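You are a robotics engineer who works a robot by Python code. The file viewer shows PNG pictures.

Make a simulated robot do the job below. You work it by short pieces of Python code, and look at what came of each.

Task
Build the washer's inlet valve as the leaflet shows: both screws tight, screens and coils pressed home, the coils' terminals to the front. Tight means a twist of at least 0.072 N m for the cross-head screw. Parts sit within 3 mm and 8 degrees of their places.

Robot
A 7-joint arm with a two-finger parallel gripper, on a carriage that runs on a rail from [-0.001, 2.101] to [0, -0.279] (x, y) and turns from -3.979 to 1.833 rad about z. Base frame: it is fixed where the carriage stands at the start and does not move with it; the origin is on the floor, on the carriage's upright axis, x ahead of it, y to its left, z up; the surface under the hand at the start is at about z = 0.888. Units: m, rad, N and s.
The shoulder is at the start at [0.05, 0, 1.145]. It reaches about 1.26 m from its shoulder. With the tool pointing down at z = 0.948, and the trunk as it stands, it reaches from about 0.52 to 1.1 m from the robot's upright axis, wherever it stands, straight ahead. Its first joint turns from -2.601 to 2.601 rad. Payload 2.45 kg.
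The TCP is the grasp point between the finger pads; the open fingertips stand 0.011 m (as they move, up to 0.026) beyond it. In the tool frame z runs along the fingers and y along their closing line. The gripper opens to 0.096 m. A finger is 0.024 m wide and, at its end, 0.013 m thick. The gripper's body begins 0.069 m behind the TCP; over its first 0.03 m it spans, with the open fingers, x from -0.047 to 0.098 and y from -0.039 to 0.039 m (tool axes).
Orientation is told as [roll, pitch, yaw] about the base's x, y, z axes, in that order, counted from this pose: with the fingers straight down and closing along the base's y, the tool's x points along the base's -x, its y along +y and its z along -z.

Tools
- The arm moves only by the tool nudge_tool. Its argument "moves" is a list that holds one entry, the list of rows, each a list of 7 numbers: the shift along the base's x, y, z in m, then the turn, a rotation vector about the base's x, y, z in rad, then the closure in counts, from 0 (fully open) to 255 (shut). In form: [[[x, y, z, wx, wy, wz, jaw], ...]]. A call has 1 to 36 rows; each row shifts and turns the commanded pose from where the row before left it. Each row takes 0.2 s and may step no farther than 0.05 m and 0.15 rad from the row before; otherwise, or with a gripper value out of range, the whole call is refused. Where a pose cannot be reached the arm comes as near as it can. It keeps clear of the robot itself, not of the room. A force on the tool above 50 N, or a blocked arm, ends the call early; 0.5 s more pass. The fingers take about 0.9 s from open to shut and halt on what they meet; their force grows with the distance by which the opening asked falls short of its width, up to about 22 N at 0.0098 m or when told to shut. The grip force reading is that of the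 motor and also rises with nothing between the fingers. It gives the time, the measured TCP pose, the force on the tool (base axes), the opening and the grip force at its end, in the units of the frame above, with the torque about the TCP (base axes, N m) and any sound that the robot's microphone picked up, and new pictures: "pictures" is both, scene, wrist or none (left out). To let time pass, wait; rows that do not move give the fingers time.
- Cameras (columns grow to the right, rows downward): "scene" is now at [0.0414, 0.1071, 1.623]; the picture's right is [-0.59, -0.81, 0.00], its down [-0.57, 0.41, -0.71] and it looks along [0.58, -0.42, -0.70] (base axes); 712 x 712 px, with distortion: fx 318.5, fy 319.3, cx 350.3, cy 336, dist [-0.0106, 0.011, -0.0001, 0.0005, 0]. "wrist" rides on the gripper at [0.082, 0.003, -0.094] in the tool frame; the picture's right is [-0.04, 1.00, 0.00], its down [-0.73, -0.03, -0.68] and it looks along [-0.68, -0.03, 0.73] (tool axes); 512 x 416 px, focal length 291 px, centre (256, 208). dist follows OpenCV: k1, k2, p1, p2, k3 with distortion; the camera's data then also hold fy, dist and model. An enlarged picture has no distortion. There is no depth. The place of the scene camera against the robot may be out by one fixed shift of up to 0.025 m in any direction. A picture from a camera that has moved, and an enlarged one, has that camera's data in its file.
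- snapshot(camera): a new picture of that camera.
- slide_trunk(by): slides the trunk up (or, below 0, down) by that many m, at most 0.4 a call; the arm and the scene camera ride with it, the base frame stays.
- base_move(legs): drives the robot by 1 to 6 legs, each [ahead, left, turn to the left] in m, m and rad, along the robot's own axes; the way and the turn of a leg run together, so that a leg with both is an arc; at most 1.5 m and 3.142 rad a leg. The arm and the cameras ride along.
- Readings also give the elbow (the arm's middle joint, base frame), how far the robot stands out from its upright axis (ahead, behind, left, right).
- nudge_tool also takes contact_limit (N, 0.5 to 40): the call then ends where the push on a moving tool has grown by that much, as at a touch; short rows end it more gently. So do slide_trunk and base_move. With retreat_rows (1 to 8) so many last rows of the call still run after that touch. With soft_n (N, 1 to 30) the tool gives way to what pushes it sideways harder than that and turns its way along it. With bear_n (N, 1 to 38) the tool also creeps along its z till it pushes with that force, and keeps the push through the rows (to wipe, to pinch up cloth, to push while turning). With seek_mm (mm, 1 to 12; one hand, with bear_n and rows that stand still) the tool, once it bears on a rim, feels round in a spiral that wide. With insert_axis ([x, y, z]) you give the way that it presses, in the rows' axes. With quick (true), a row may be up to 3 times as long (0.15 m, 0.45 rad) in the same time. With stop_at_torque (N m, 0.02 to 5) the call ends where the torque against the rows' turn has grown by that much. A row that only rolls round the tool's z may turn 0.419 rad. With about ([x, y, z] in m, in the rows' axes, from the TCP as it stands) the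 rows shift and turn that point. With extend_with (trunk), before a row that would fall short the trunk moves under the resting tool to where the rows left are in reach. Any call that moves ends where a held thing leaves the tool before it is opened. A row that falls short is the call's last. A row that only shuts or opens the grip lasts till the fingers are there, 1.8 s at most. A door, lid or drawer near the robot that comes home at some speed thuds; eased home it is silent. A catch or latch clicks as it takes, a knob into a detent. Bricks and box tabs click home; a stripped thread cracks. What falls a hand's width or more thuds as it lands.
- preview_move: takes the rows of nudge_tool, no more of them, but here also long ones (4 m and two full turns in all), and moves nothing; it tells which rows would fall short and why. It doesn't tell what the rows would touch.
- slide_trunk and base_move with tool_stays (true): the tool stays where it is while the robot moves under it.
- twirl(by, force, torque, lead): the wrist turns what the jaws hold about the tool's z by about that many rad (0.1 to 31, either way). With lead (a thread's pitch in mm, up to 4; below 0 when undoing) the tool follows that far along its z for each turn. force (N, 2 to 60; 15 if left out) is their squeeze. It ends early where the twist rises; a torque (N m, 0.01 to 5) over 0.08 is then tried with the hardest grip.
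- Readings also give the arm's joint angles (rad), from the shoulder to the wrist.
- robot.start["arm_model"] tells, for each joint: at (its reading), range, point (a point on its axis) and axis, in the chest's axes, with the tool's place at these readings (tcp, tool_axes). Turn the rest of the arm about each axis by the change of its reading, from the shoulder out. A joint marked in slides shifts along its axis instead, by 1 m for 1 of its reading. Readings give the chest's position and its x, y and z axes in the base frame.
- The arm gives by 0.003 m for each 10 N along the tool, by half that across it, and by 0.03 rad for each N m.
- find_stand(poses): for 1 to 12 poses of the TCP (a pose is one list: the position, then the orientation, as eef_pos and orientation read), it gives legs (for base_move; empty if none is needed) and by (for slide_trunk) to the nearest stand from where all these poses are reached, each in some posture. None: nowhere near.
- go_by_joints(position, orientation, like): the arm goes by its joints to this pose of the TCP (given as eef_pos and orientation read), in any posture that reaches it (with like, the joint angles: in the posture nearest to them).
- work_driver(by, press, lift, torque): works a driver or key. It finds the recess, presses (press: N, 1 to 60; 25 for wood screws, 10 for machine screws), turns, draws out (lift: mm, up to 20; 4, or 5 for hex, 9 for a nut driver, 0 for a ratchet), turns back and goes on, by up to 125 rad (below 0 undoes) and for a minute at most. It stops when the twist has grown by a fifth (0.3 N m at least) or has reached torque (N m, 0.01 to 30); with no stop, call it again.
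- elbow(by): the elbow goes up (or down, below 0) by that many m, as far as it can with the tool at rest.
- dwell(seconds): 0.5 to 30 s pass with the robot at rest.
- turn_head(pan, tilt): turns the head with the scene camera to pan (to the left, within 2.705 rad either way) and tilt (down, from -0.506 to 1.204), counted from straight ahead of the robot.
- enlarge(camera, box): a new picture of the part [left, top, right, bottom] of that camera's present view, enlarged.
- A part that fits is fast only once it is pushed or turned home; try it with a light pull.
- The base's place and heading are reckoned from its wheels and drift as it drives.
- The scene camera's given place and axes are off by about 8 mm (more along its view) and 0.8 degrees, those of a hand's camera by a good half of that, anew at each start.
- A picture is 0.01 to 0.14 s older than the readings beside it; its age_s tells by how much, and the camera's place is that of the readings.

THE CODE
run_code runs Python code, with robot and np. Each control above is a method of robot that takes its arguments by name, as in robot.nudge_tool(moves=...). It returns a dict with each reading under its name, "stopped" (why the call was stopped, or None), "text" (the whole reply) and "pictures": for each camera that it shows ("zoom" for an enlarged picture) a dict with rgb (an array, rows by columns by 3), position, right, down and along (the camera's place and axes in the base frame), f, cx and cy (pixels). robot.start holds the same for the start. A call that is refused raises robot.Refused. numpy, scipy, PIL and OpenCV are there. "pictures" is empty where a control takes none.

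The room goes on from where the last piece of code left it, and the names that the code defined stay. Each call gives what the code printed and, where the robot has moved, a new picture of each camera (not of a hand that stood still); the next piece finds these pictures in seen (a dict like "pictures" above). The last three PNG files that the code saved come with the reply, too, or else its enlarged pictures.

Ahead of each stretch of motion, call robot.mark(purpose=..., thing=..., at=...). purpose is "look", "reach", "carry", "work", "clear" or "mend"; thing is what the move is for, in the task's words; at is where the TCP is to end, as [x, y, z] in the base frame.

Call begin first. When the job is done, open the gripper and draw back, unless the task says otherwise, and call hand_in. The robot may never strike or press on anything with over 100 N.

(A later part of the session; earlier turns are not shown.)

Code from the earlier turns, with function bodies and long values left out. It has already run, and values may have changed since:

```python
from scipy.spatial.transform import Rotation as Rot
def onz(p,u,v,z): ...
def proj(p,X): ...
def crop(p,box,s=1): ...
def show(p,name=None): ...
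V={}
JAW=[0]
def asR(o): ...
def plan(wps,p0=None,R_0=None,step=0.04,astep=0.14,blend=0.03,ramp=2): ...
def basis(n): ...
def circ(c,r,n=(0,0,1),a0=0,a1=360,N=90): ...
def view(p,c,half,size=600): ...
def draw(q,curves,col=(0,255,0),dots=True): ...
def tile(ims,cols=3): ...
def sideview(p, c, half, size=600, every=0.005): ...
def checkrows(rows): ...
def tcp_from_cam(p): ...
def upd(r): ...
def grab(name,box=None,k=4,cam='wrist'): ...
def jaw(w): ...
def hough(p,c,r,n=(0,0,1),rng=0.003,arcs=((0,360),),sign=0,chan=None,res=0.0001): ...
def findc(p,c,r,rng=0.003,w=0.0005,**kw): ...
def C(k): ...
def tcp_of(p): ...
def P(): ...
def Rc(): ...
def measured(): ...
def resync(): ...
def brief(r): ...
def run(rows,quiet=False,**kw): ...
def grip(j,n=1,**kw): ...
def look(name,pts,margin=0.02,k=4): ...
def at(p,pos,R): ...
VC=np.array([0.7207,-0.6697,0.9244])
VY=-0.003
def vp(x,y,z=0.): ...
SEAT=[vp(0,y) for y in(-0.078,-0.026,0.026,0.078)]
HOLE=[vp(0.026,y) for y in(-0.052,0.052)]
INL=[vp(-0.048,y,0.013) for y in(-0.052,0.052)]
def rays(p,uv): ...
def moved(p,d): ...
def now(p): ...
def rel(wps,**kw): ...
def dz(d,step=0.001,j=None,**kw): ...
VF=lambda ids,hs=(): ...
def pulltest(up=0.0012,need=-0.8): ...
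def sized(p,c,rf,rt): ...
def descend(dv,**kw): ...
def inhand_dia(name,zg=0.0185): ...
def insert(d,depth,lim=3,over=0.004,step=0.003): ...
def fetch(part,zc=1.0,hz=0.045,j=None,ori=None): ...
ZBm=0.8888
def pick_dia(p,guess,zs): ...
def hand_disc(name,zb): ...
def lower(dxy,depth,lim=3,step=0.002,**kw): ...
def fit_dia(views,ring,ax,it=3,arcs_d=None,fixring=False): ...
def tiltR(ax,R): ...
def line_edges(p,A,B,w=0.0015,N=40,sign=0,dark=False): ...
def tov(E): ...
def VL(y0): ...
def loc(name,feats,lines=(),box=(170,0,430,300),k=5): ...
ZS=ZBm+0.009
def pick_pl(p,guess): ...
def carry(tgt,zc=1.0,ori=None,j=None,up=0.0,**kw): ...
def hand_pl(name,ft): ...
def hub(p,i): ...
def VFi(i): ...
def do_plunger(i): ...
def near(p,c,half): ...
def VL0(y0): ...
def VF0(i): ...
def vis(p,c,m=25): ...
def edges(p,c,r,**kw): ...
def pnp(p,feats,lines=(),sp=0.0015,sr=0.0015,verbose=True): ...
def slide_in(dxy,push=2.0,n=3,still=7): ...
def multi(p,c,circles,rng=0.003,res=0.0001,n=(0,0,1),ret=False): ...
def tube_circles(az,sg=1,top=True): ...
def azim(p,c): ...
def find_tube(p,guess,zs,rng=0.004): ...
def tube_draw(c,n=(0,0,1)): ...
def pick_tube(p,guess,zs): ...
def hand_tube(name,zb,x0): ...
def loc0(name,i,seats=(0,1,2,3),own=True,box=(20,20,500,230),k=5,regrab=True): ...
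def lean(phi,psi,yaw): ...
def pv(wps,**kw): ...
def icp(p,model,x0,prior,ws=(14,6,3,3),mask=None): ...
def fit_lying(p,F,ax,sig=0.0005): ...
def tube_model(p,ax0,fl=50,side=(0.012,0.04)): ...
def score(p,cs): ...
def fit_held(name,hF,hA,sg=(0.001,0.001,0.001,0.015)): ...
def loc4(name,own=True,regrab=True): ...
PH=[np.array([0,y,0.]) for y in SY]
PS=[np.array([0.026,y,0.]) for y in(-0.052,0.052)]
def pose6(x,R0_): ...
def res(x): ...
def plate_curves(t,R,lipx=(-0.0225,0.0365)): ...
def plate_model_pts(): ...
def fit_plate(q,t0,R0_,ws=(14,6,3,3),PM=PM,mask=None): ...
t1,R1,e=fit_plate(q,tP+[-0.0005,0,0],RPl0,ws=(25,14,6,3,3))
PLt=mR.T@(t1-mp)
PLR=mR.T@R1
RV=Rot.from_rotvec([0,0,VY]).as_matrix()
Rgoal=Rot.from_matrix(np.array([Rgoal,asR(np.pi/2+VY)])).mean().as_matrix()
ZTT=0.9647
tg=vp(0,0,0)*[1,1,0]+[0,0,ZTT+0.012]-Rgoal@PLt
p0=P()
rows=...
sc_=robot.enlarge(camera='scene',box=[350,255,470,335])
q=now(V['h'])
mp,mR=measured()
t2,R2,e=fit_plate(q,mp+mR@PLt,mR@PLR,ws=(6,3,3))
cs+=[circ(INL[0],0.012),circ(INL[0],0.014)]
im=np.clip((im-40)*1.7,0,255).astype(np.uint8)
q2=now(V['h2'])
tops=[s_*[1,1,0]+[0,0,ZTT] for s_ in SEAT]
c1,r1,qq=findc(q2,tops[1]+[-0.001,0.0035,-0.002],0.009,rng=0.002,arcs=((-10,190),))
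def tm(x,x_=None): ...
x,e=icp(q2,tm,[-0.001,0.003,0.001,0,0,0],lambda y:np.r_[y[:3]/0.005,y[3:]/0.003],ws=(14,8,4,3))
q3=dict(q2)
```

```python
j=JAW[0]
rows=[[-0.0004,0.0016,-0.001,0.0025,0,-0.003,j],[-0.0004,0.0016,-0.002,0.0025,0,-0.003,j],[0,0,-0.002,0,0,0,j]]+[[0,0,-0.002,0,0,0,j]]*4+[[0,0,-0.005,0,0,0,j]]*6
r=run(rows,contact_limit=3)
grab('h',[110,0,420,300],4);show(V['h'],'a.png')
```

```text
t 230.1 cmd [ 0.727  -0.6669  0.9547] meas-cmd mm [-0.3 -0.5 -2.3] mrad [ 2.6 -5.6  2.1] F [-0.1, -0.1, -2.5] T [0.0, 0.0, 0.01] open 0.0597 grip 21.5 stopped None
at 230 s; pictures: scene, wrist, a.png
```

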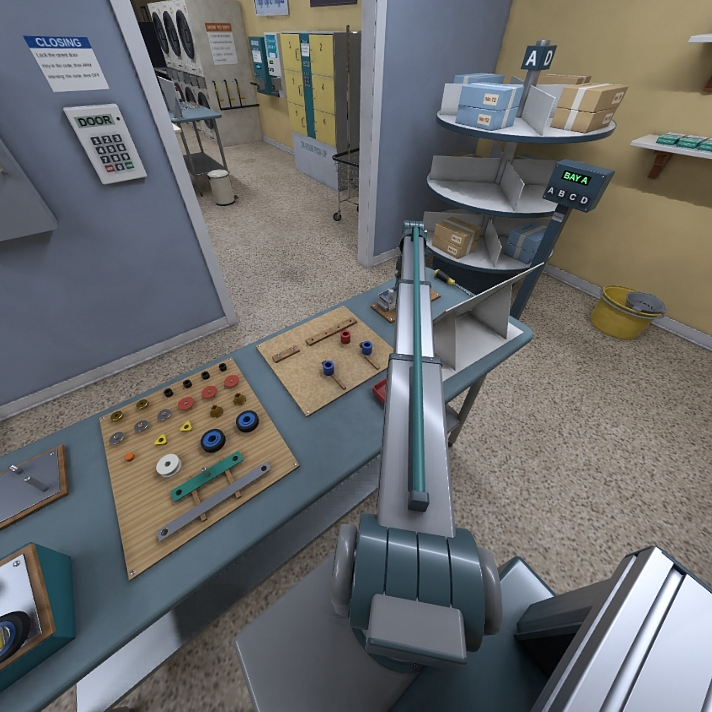

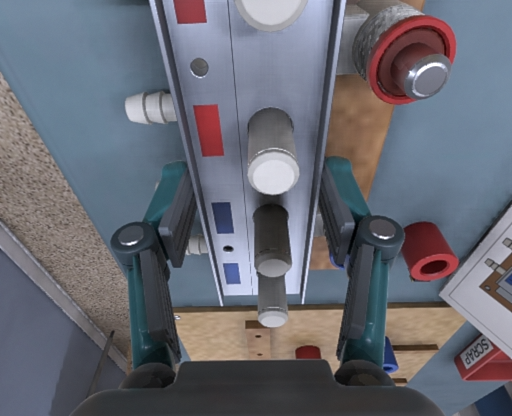

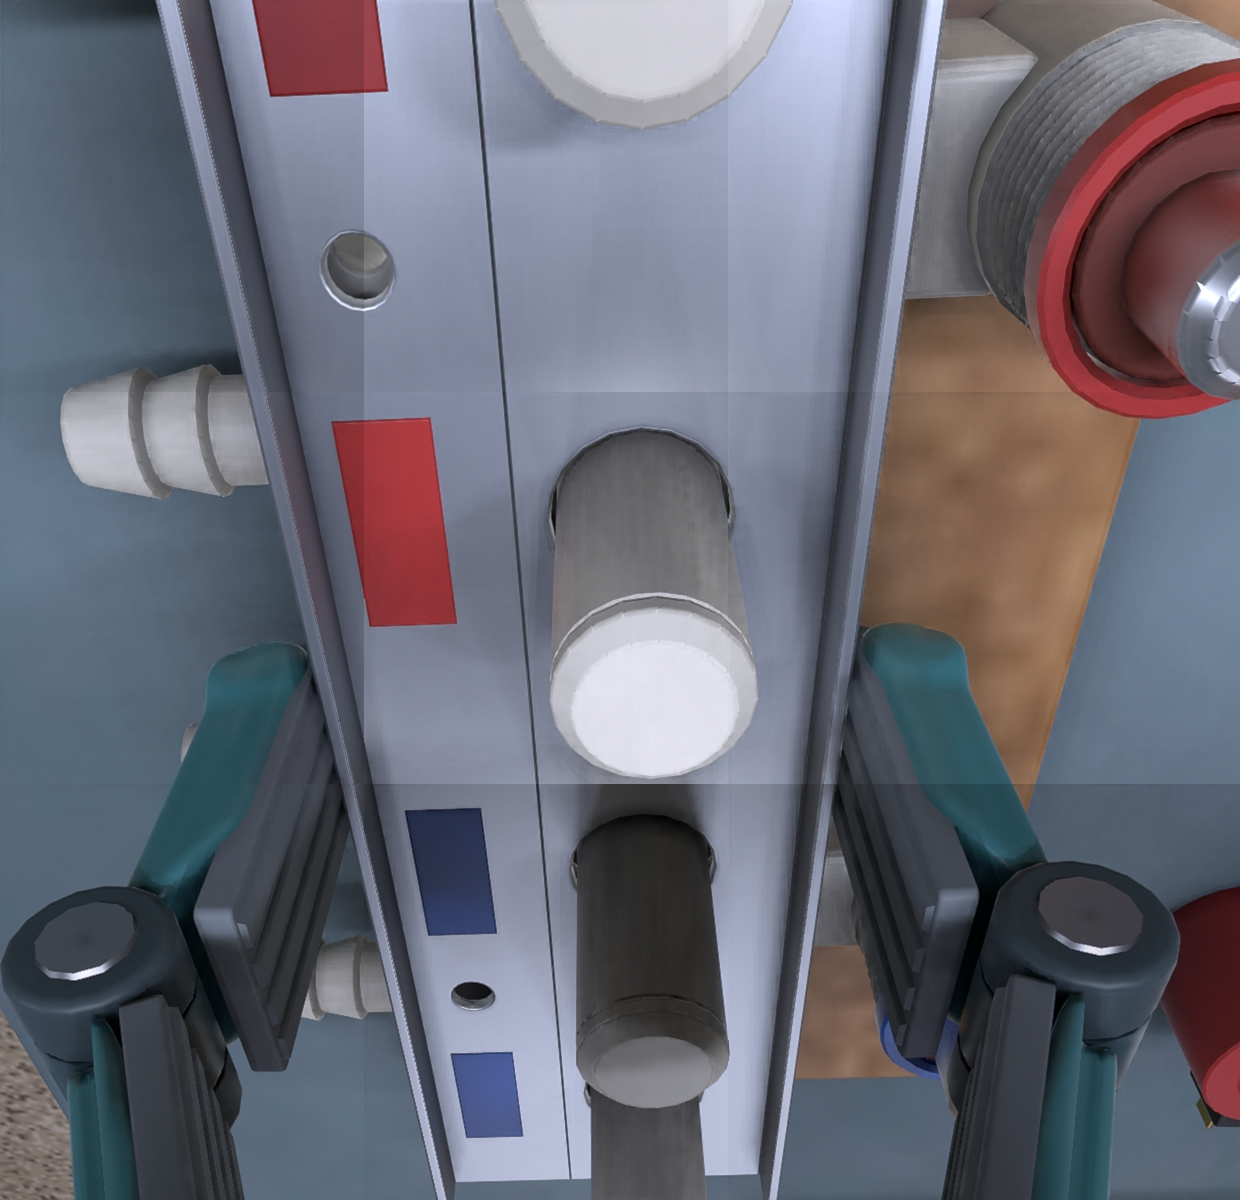

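```python
mp,mR=measured()
t2,R2=mp+mR@PLt,mR@PLR
H=[t2+R2@h for h in PS];print(t2-VC)
def holeview(H):
    out=[]
    for k,h in enumerate(H):
        p_=now(V['h']);u,v=proj(p_,h);u=u/4+110;v=v/4
        z=robot.enlarge(camera='wrist',box=[int(u)-32,max(0,int(v)-26),int(u)+32,max(0,int(v)-26)+52])['pictures']['zoom']
        out.append(z)
    return out
grab('i',[170,40,230,95],8);grab('i2',[200,225,260,275],8)
a=view(now(V['i']),H[0],0.006,700);b=view(now(V['i2']),H[1],0.006,700)
def gam(q,g=0.6):
    q=dict(q);im=q['rgb'].astype(float);lo,hi=np.percentile(im,0.5),np.percentile(im,99.7);q['rgb']=(np.clip((im-lo)/(hi-lo),0,1)**g*255).astype(np.uint8);return q
show(tile([gam(a,0.9),gam(b)],2),'a.png')
```

```text
[-0.001   0.0029  0.007 ]
at 230 s; pictures: a.png
```

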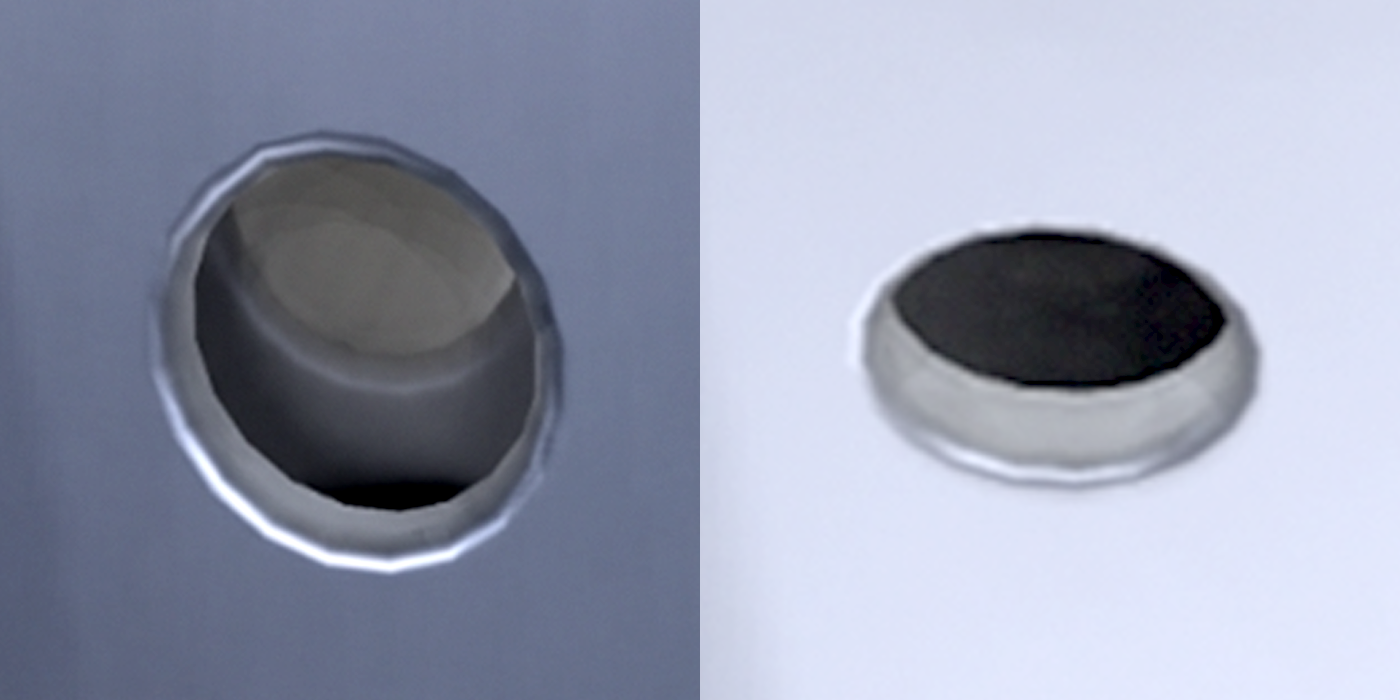

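```python
r=lower((0,0),0.008,lim=4,step=0.0015)
mp,mR=measured();t2,R2=mp+mR@PLt,mR@PLR
H=[t2+R2@h for h in PS];print(t2-VC)
grab('i',[170,40,230,95],8);grab('i2',[200,225,260,275],8)
a=view(now(V['i']),H[0],0.006,700);b=view(now(V['i2']),H[1],0.006,700)
show(tile([gam(a,0.9),gam(b)],2),'a.png')
grab('h',[110,0,420,300],4);show(V['h'],'b.png')
```

```text
t 232.0 cmd [ 0.7274 -0.6678  0.949 ] meas-cmd mm [0. 0. 0.] mrad [0. 0. 0.] F [0.0, 0.1, -1.8] T [0.0, -0.06, -0.03] open 0.0597 grip 22.1 stopped stopped in row 6: the force on the tool changed by as much as was asked; the commanded pose now lies on the row's line, as far along as the tool got
   stopped in row 6: the force on the tool changed by as much as was asked; the commanded pose now lies on the row's line, as far along as the tool got
[-0.0004  0.0024  0.0036]
at 232 s; pictures: scene, wrist, a.png, b.png
```

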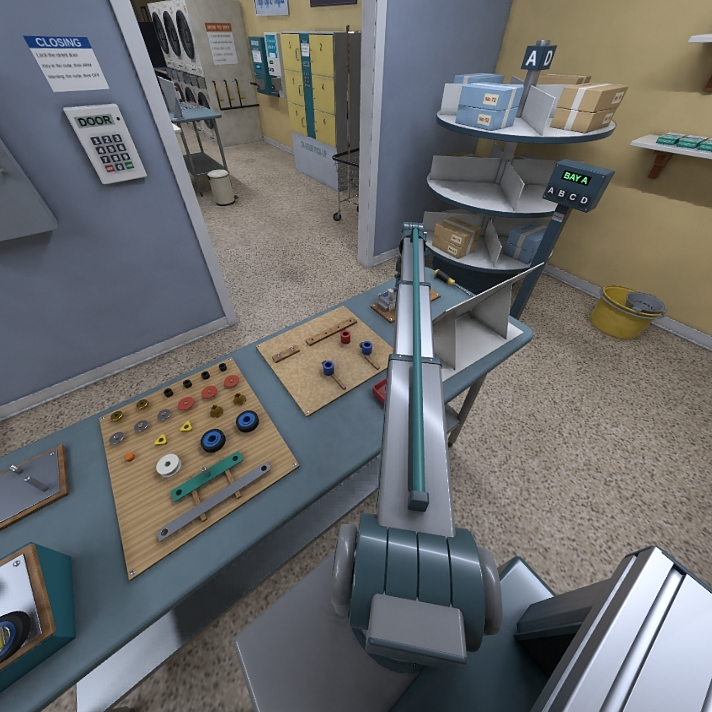

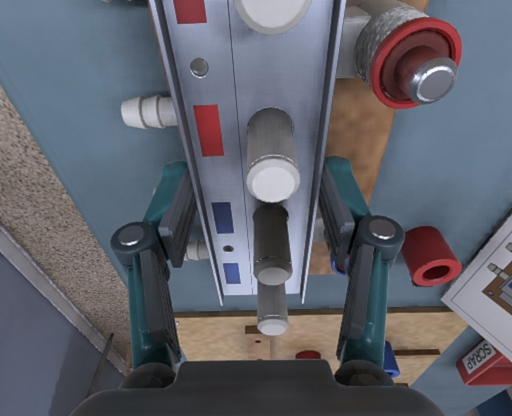

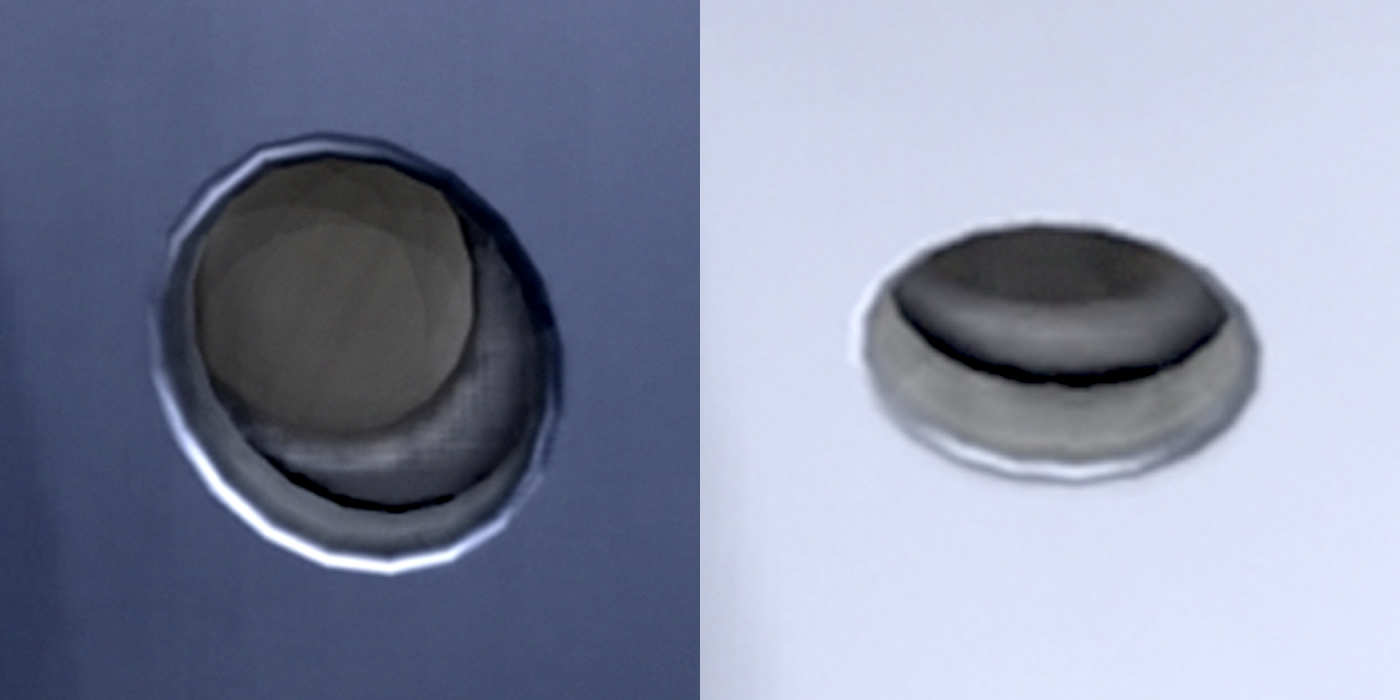

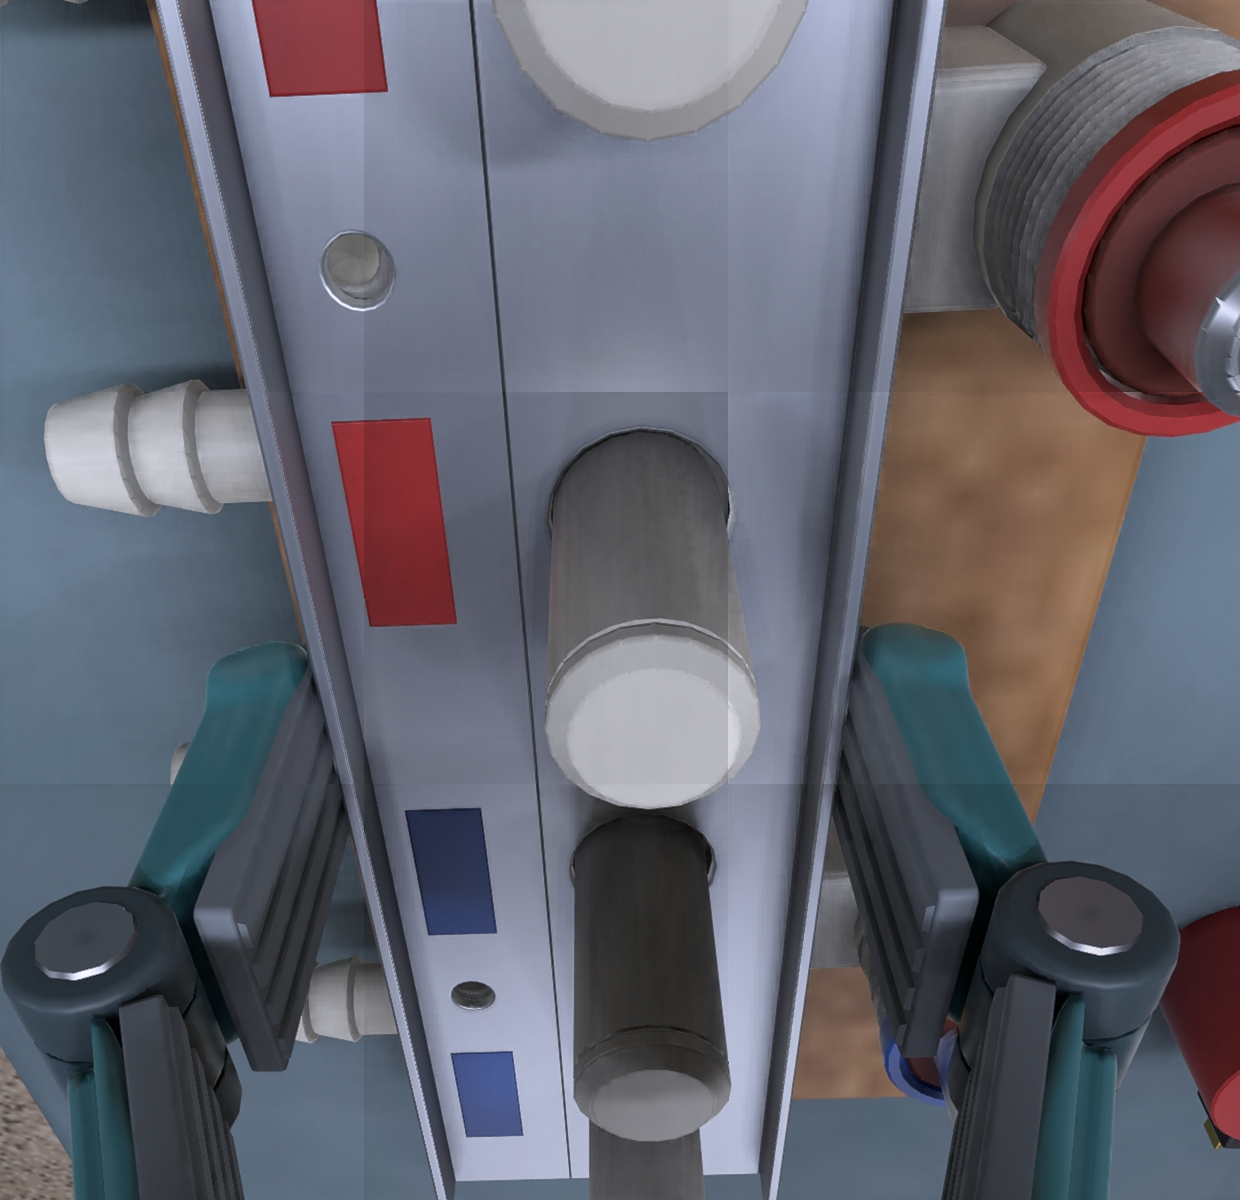

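```python
j=JAW[0]
r=run([[0.00025,-0.00035,0,0,0,0.0022,j]]*2)
def holes():
    mp,mR=measured();t2,R2=mp+mR@PLt,mR@PLR
    H=[t2+R2@h for h in PS];print(t2-VC)
    grab('i',[170,40,230,95],8);grab('i2',[200,225,260,275],8)
    a=view(now(V['i']),H[0],0.006,700);b=view(now(V['i2']),H[1],0.006,700)
    show(tile([gam(a,0.9),gam(b)],2),'a.png')
holes()
```

```text
t 232.8 cmd [ 0.7279 -0.6685  0.949 ] meas-cmd mm [-0.2  0.4 -0.3] mrad [1.2 4.6 2.5] F [-0.7, 0.7, -0.5] T [-0.17, -0.01, -0.08] open 0.0597 grip 21.9 stopped None
[-0.0002  0.0021  0.0033]
at 233 s; pictures: scene, wrist, a.png
```

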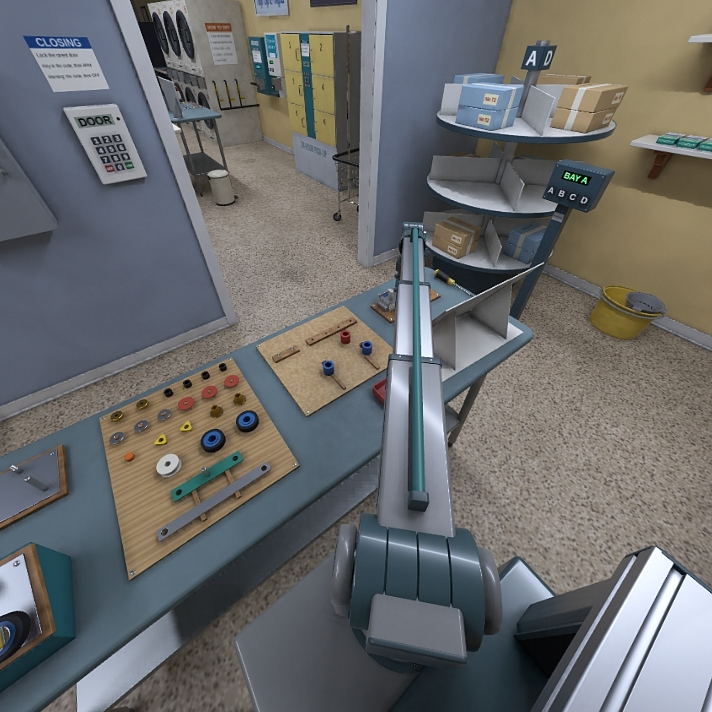

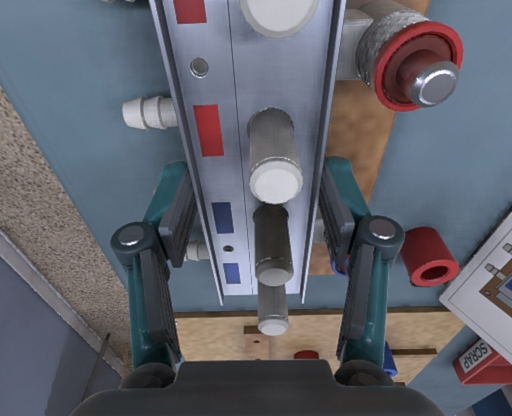

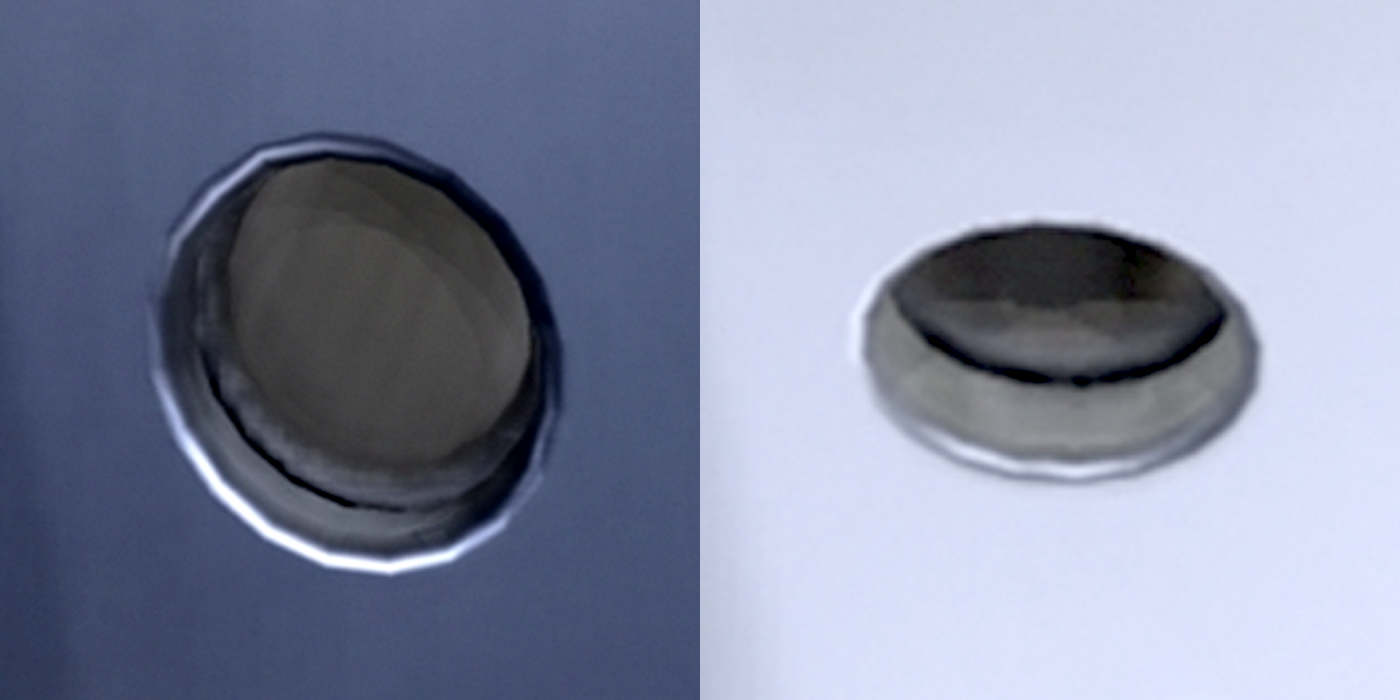

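```python
PLATE_REL=dict(V['h'])
robot.mark(purpose='clear',thing='plate',at=[0.728,-0.6685,1.0])
r=grip(jaw(0.070))
YP=np.pi/2
SC=[np.array([0.7355,-0.1745,0.909]),np.array([0.735,-0.1245,0.909])]
robot.mark(purpose='reach',thing='screw',at=[0.7355,-0.1745,0.931])
p0=P()
rows=plan([((p0[0],p0[1],1.015),None,None),((0.732,-0.50,1.015),YP,jaw(0.06)),((SC[0][0],SC[0][1],0.995),YP,jaw(0.024)),((SC[0][0],SC[0][1],0.953),YP,jaw(0.024))],blend=0.025)
print(checkrows(rows));assert checkrows(rows)[0]>0
r=run(rows)
grab('f',[190,60,350,260],6);show(V['f'],'a.png')
sc_=robot.enlarge(camera='scene',box=[375,270,445,320]); show(sc_['pictures']['zoom'],'c.png')
```

```text
t 233.3 cmd [ 0.7279 -0.6685  0.949 ] meas-cmd mm [-0.6 -0.  -0.7] mrad [7.7 0.6 2.3] F [0.0, -0.5, 0.7] T [-0.01, -0.02, -0.01] open 0.07 grip 0.0 stopped None
   mean force: [-0.03, -0.01, -0.54]
(np.float64(0.04588059115913194), np.float64(0.9531852781529878))
t 237.4 cmd [ 0.7355 -0.1745  0.953 ] meas-cmd mm [-0.6  0.  -0.2] mrad [1.3 3.5 0.8] F [0.2, 0.2, -0.4] T [0.02, 0.0, 0.0] open 0.0241 grip 0.0 stopped None
at 237 s; pictures: scene, wrist, a.png, c.png
```

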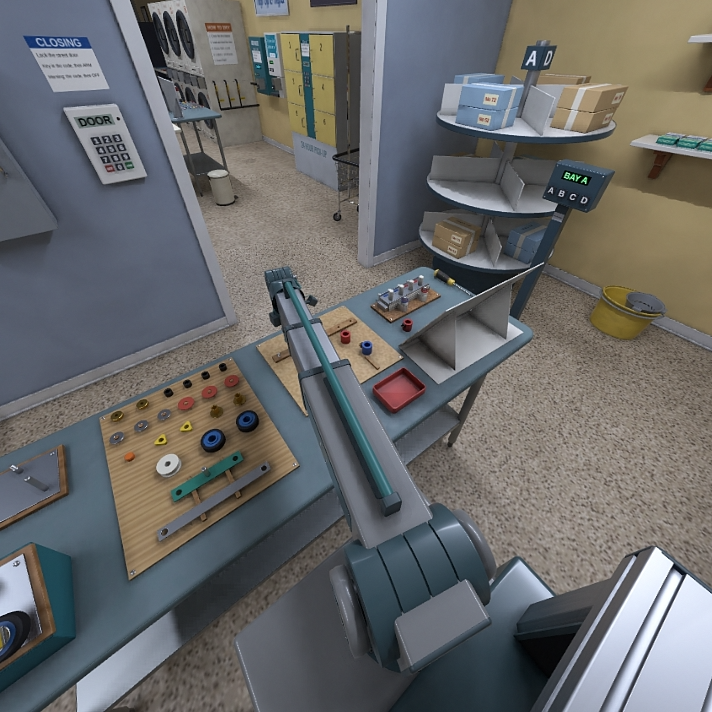

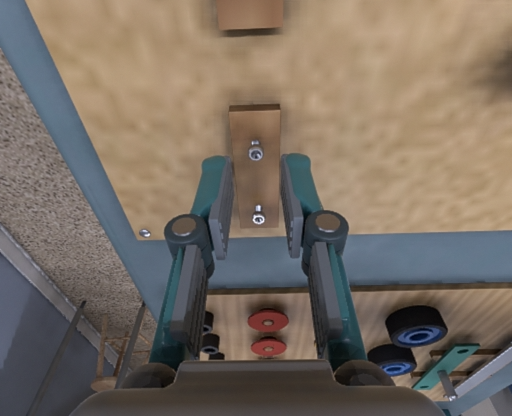

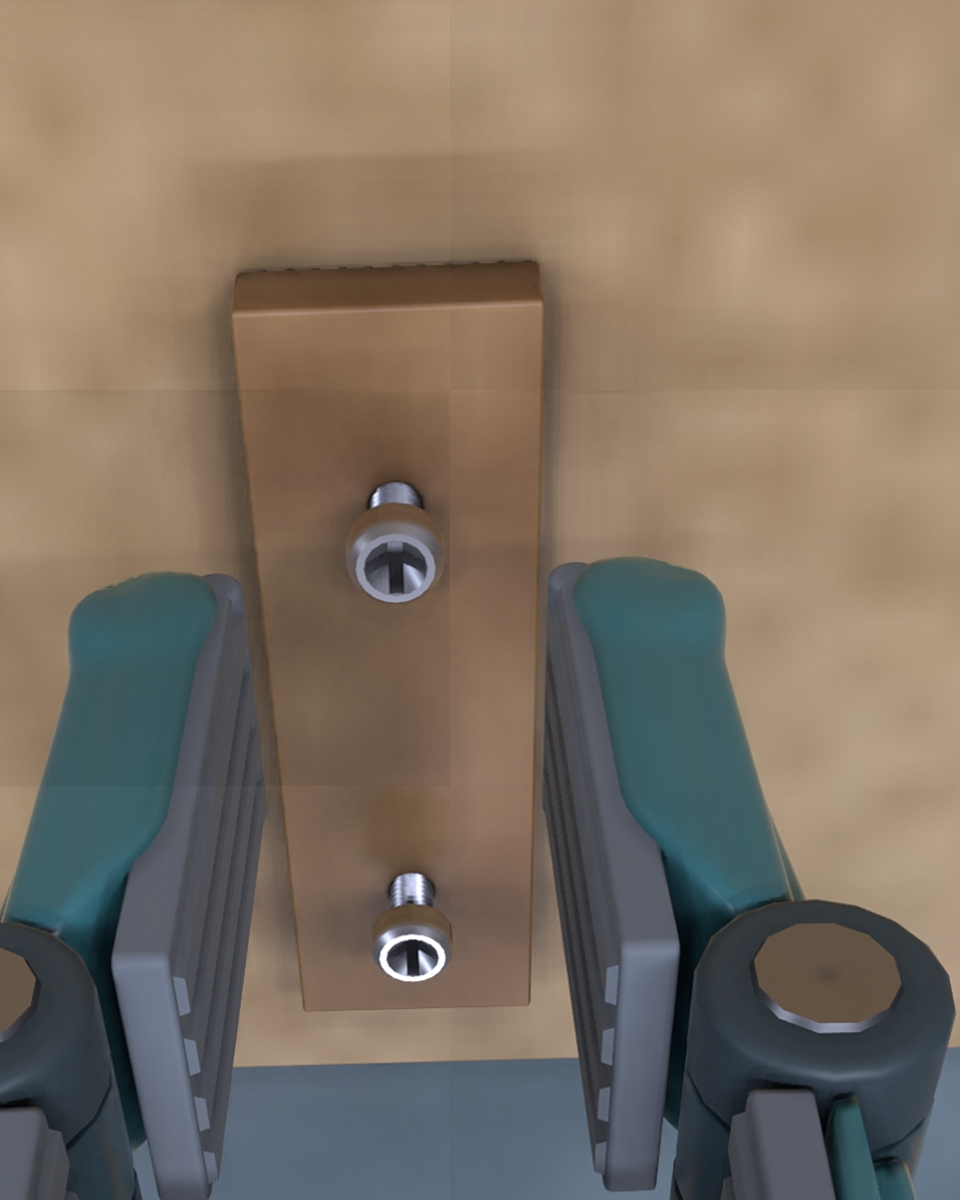

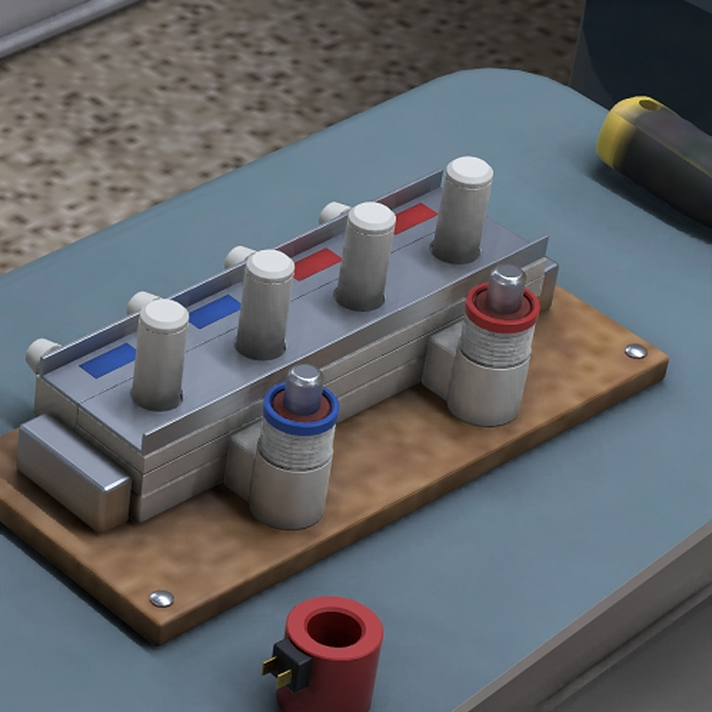

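```python
q=now(V['f']);print(q['position'])
for (u,v) in((395,567),(412,957)):
    c0=onz(q,u,v,0.909)
    c,r_,qq=findc(q,c0,0.0035,rng=0.001,w=0.0003);print(c,r_,qq)
    c,r_,qq=findc(q,c0,0.0028,rng=0.001,w=0.0003);print(c,r_,qq)
# strip corners
for (u,v) in((234,314),(541,300),(304,1009),(530,1002)): print(onz(q,u,v,ZS))
for (u,v) in((237,272),(538,261)): print(onz(q,u,v,ZBm))
c0=onz(q,395,567,0.909);c1=onz(q,412,957,0.909)
grab('i',[235,125,280,175],10);qi=now(V['i'])
show(tile([sideview(qi,c0-[0,0,0.006],0.012,800,0.001),view(qi,c0-[0,0,0.004],0.008,800)],2),'a.png')
```

```text
[ 0.7314 -0.2592  1.0463]
[ 0.7348 -0.1737  0.909 ] 0.003607617996520536 0.975
[ 0.7348 -0.1737  0.909 ] 0.002862090719653908 0.975
[ 0.7351 -0.1239  0.909 ] 0.0036339838147359522 0.975
[ 0.7351 -0.1239  0.909 ] 0.002839240988589767 0.975
[ 0.7482 -0.1934  0.8978]
[ 0.7211 -0.1935  0.8978]
[ 0.749  -0.1046  0.8978]
[ 0.7213 -0.1046  0.8978]
[ 0.7486 -0.1934  0.8888]
[ 0.7208 -0.1933  0.8888]
at 237 s; pictures: a.png
```

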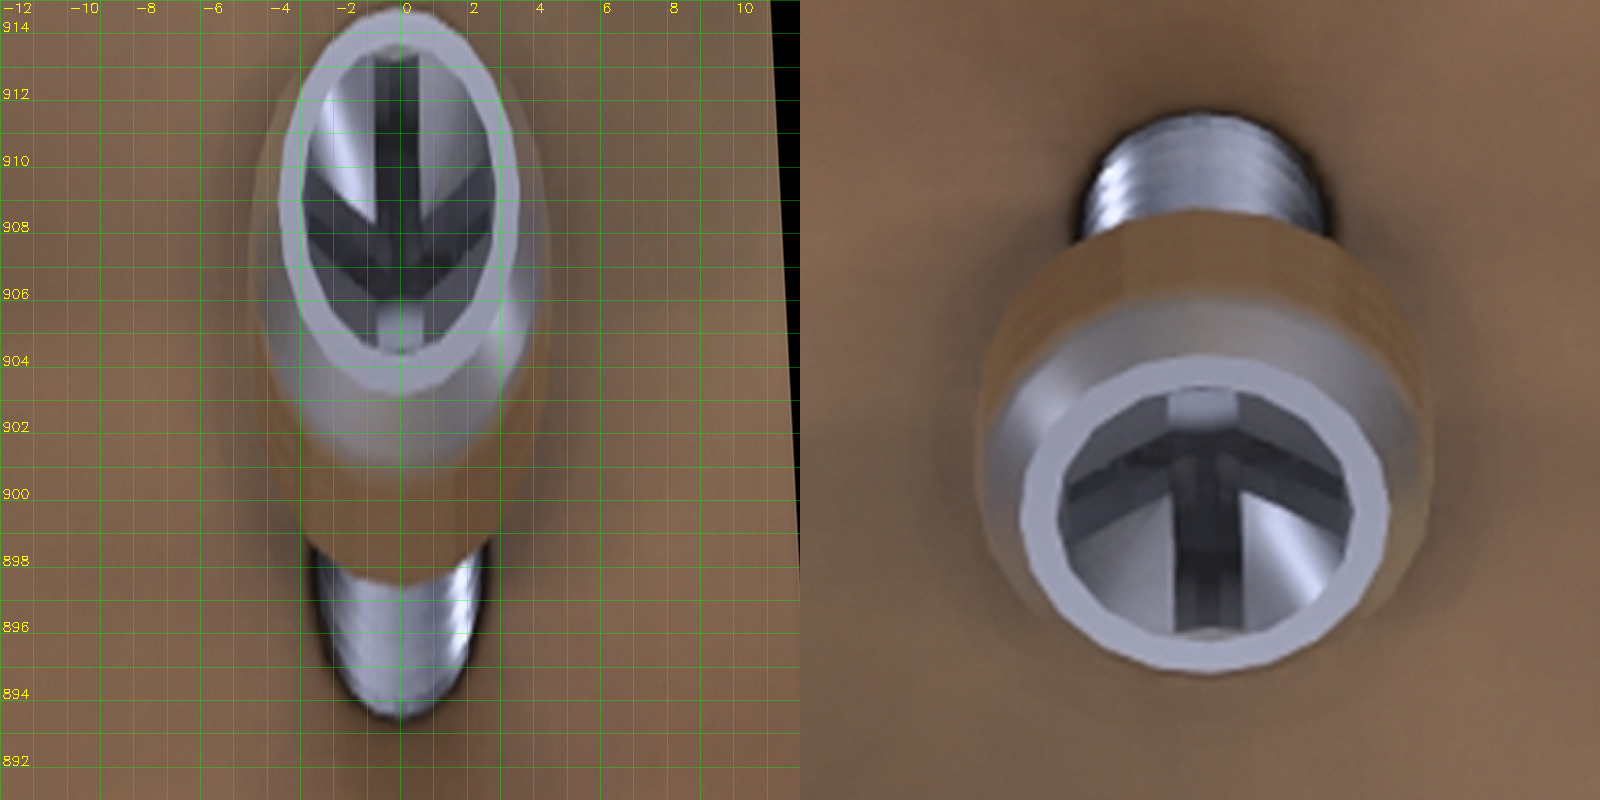

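```python
tg=np.array([0.7348,-0.1735,0.9295])-Rc()[:,1]*0.0004
d=tg-measured()[0];print(d)
r=descend(d)
r=grip(255)
grab('g',[225,130,300,205],8);show(V['g'],'a.png')
```

```text
[ 0.0003  0.001  -0.0233]
t 238.2 cmd [ 0.7358 -0.1735  0.9297] meas-cmd mm [-0.7  0.8 -1.1] mrad [1.5 3.5 1.3] F [-0.4, -0.1, -1.0] T [-0.03, 0.01, 0.02] open 0.0241 grip 0.1 stopped None
t 238.9 cmd [ 0.7358 -0.1735  0.9297] meas-cmd mm [-0.7  0.9 -1.1] mrad [1.4 3.5 1.3] F [0.2, 0.2, 0.1] T [0.03, -0.02, 0.0] open 0.0089 grip 21.7 stopped None
   mean force: [0.12, -0.13, 0.16]
at 239 s; pictures: scene, wrist, a.png
```

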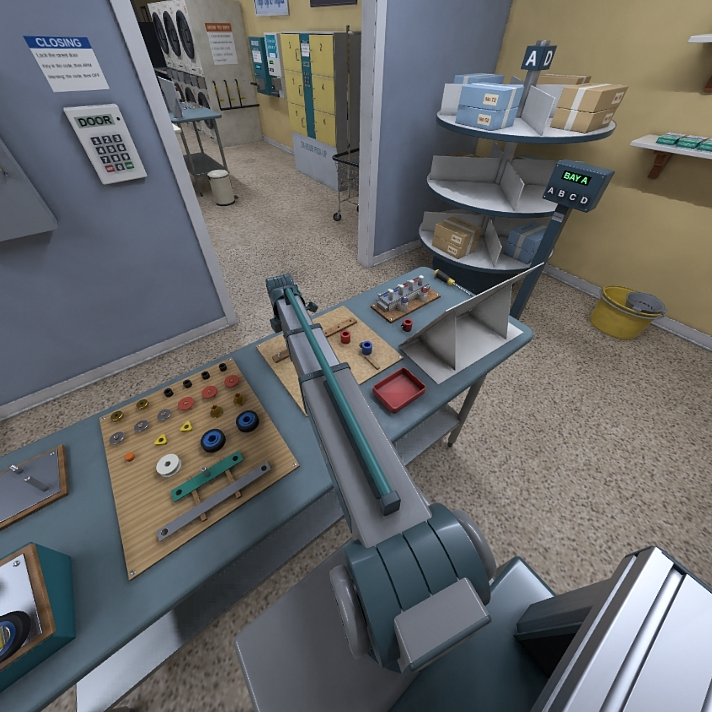

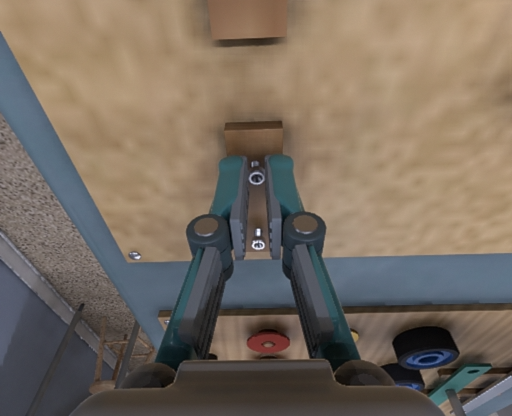

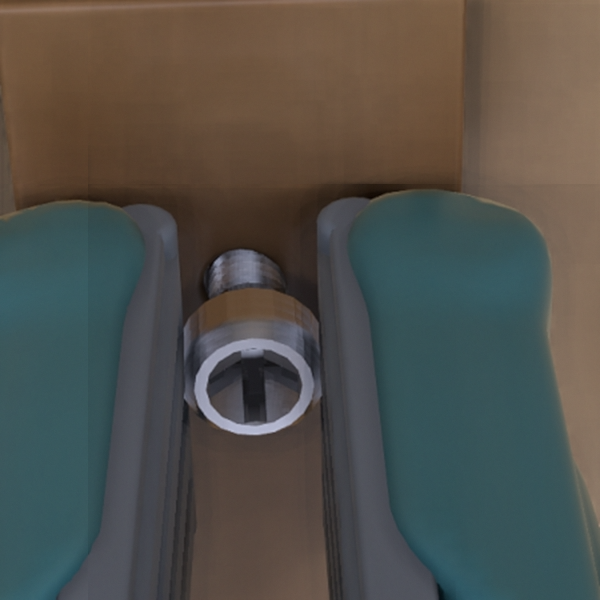

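```python
q=now(V['g']);mp,mR=measured()
c,r_,qq=findc(q,onz(q,254,386,0.9088),0.0036,rng=0.001,w=0.0003);print(c,r_,qq,mR.T@(c-mp))
SCt=mR.T@(c-mp)
def screw_to(i):
    h=HOLE[i]+[-0.0005,0.002,0.003]
    tg=h+[0,0,0.010+0.0205]-asR(YP)@SCt
    robot.mark(purpose='carry',thing='screw',at=[float(x) for x in tg-[0,0,0.014]])
    return carry(tg,zc=1.025,ori=YP,up=0.012)
r=screw_to(0)
grab('h',[170,0,350,270],5);show(V['h'],'a.png')
```

```text
[ 0.7346 -0.1735  0.9088] 0.0035845495293139085 1.0 [0.0009 0.0004 0.0199]
t 243.6 cmd [ 0.7465 -0.7189  0.9778] meas-cmd mm [-0.8  0.4  0.2] mrad [5.3 2.6 1.8] F [-0.2, 0.8, 0.9] T [0.02, 0.01, 0.01] open 0.0089 grip 21.5 stopped None
at 244 s; pictures: scene, wrist, a.png
```

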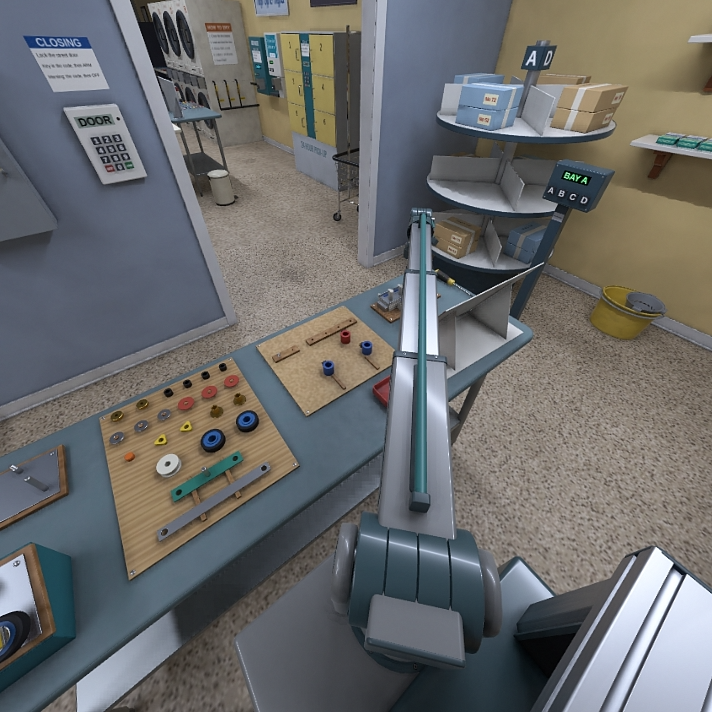

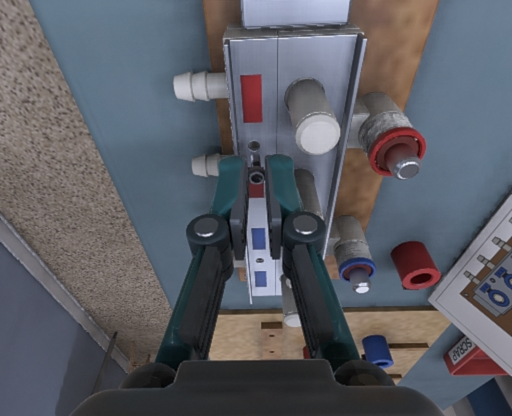

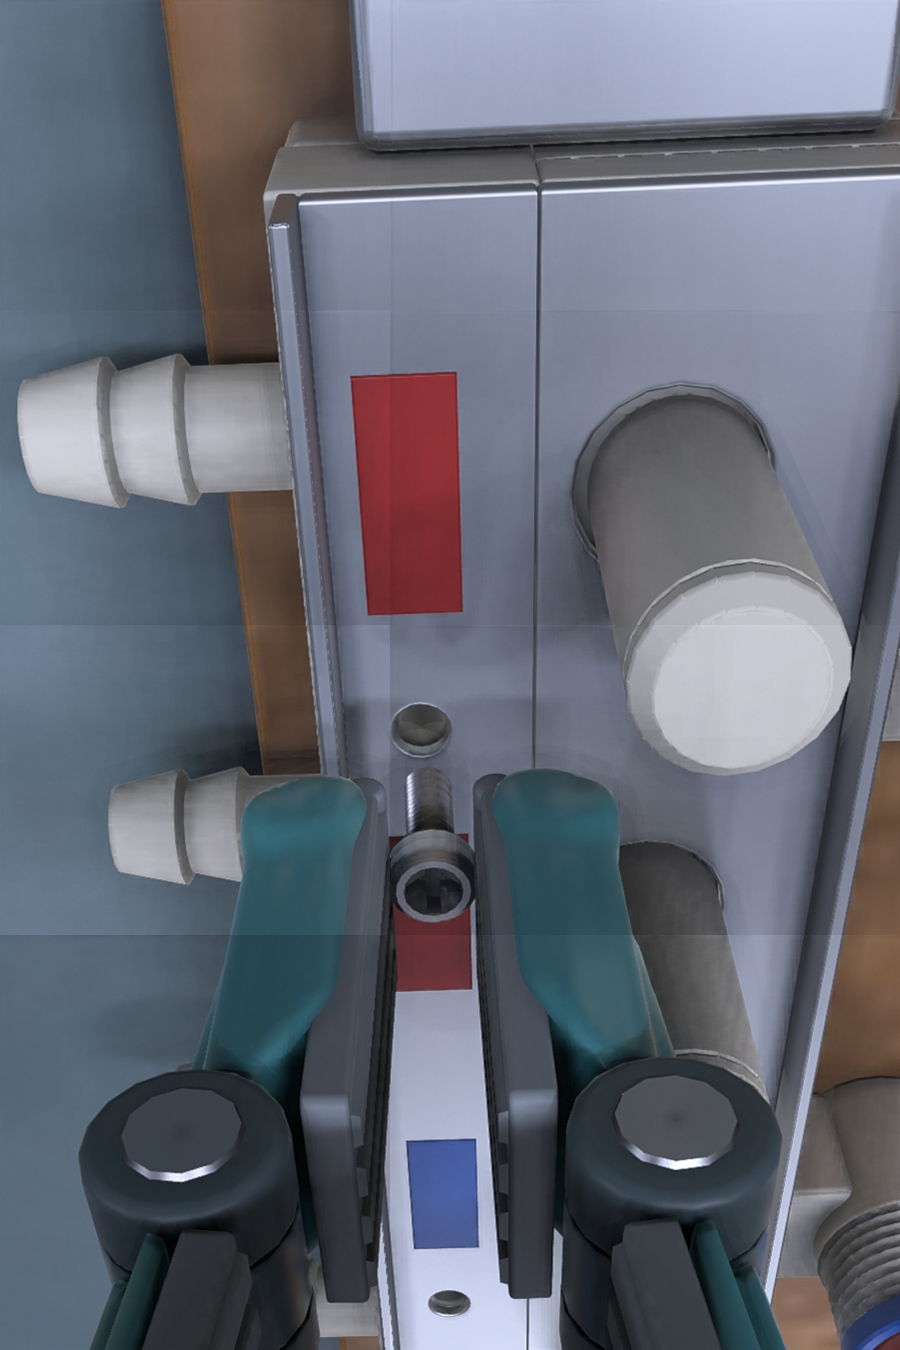

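```python
def seg(a,b,n=12,z=0.0002): return np.linspace([a[0]*1e-3,a[1]*1e-3,z],[b[0]*1e-3,b[1]*1e-3,z],n)
def mark_(yc,sides='nlrf'):
    o=[]
    if 'n' in sides:o.append(seg((22.5,yc-12),(29.5,yc-12),8))
    if 'f' in sides:o.append(seg((22.5,yc+12),(29.5,yc+12),8))
    if 'l' in sides:o.append(seg((31,yc-10),(31,yc+10)))
    if 'r' in sides:o.append(seg((21,yc-10),(21,yc+10)))
    return o
PM0=mark_(-78)+mark_(26)+mark_(-26,'f')+[circ(PS[0],0.0033,N=40),circ(PS[1],0.0033,N=30),seg((13.5,-102),(13.5,-50),30,0),circ(PH[0],0.010,a0=-130,a1=20,N=30)]
q=now(V['h']);mp,mR=measured()
t3,R3,e=fit_plate(q,VC+[-0.0005,0.002,0.003],RV,ws=(20,10,6,3,3),PM=PM0);print(t3-VC,Rot.from_matrix(R3).as_rotvec(),e)
h=t3+R3@PS[0]
c,r_,qq=findc(q,mp+mR@SCt,0.0036,rng=0.001,w=0.0003);print(mR.T@(c-mp),r_,qq)
tip=c+mR[:,2]*0.0205
print('hole',h,'tip',tip,(h-tip)*1e3)
grab('i',[232,130,280,195],10);qi=now(V['i'])
cs=[circ(tip,0.0024,N=30),circ(c,0.0036,N=30),circ(c+mR[:,2]*0.0045,0.0045,N=30),circ(h,0.0033,N=30),circ(h-[0,0,0.0015],0.00295,N=30)]
show(draw(q,[c_@R3.T+t3 for c_ in PM0]),'a.png');show(tile([gam(crop(qi,[0,0,480,650],1.6),0.7),draw(gam(crop(qi,[0,0,480,650],1.6),0.7),cs)],2),'b.png')
```

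```text
[-0.0001  0.0024  0.0037] [ 0.0019  0.0016 -0.0025] 0.46266569410436703
[0.0009 0.0004 0.0199] 0.0036289604328668115 1.0
hole [ 0.7465 -0.7194  0.9279] tip [ 0.7451 -0.7192  0.9376] [ 1.3848 -0.1909 -9.6634]
at 244 s; pictures: a.png, b.png
```

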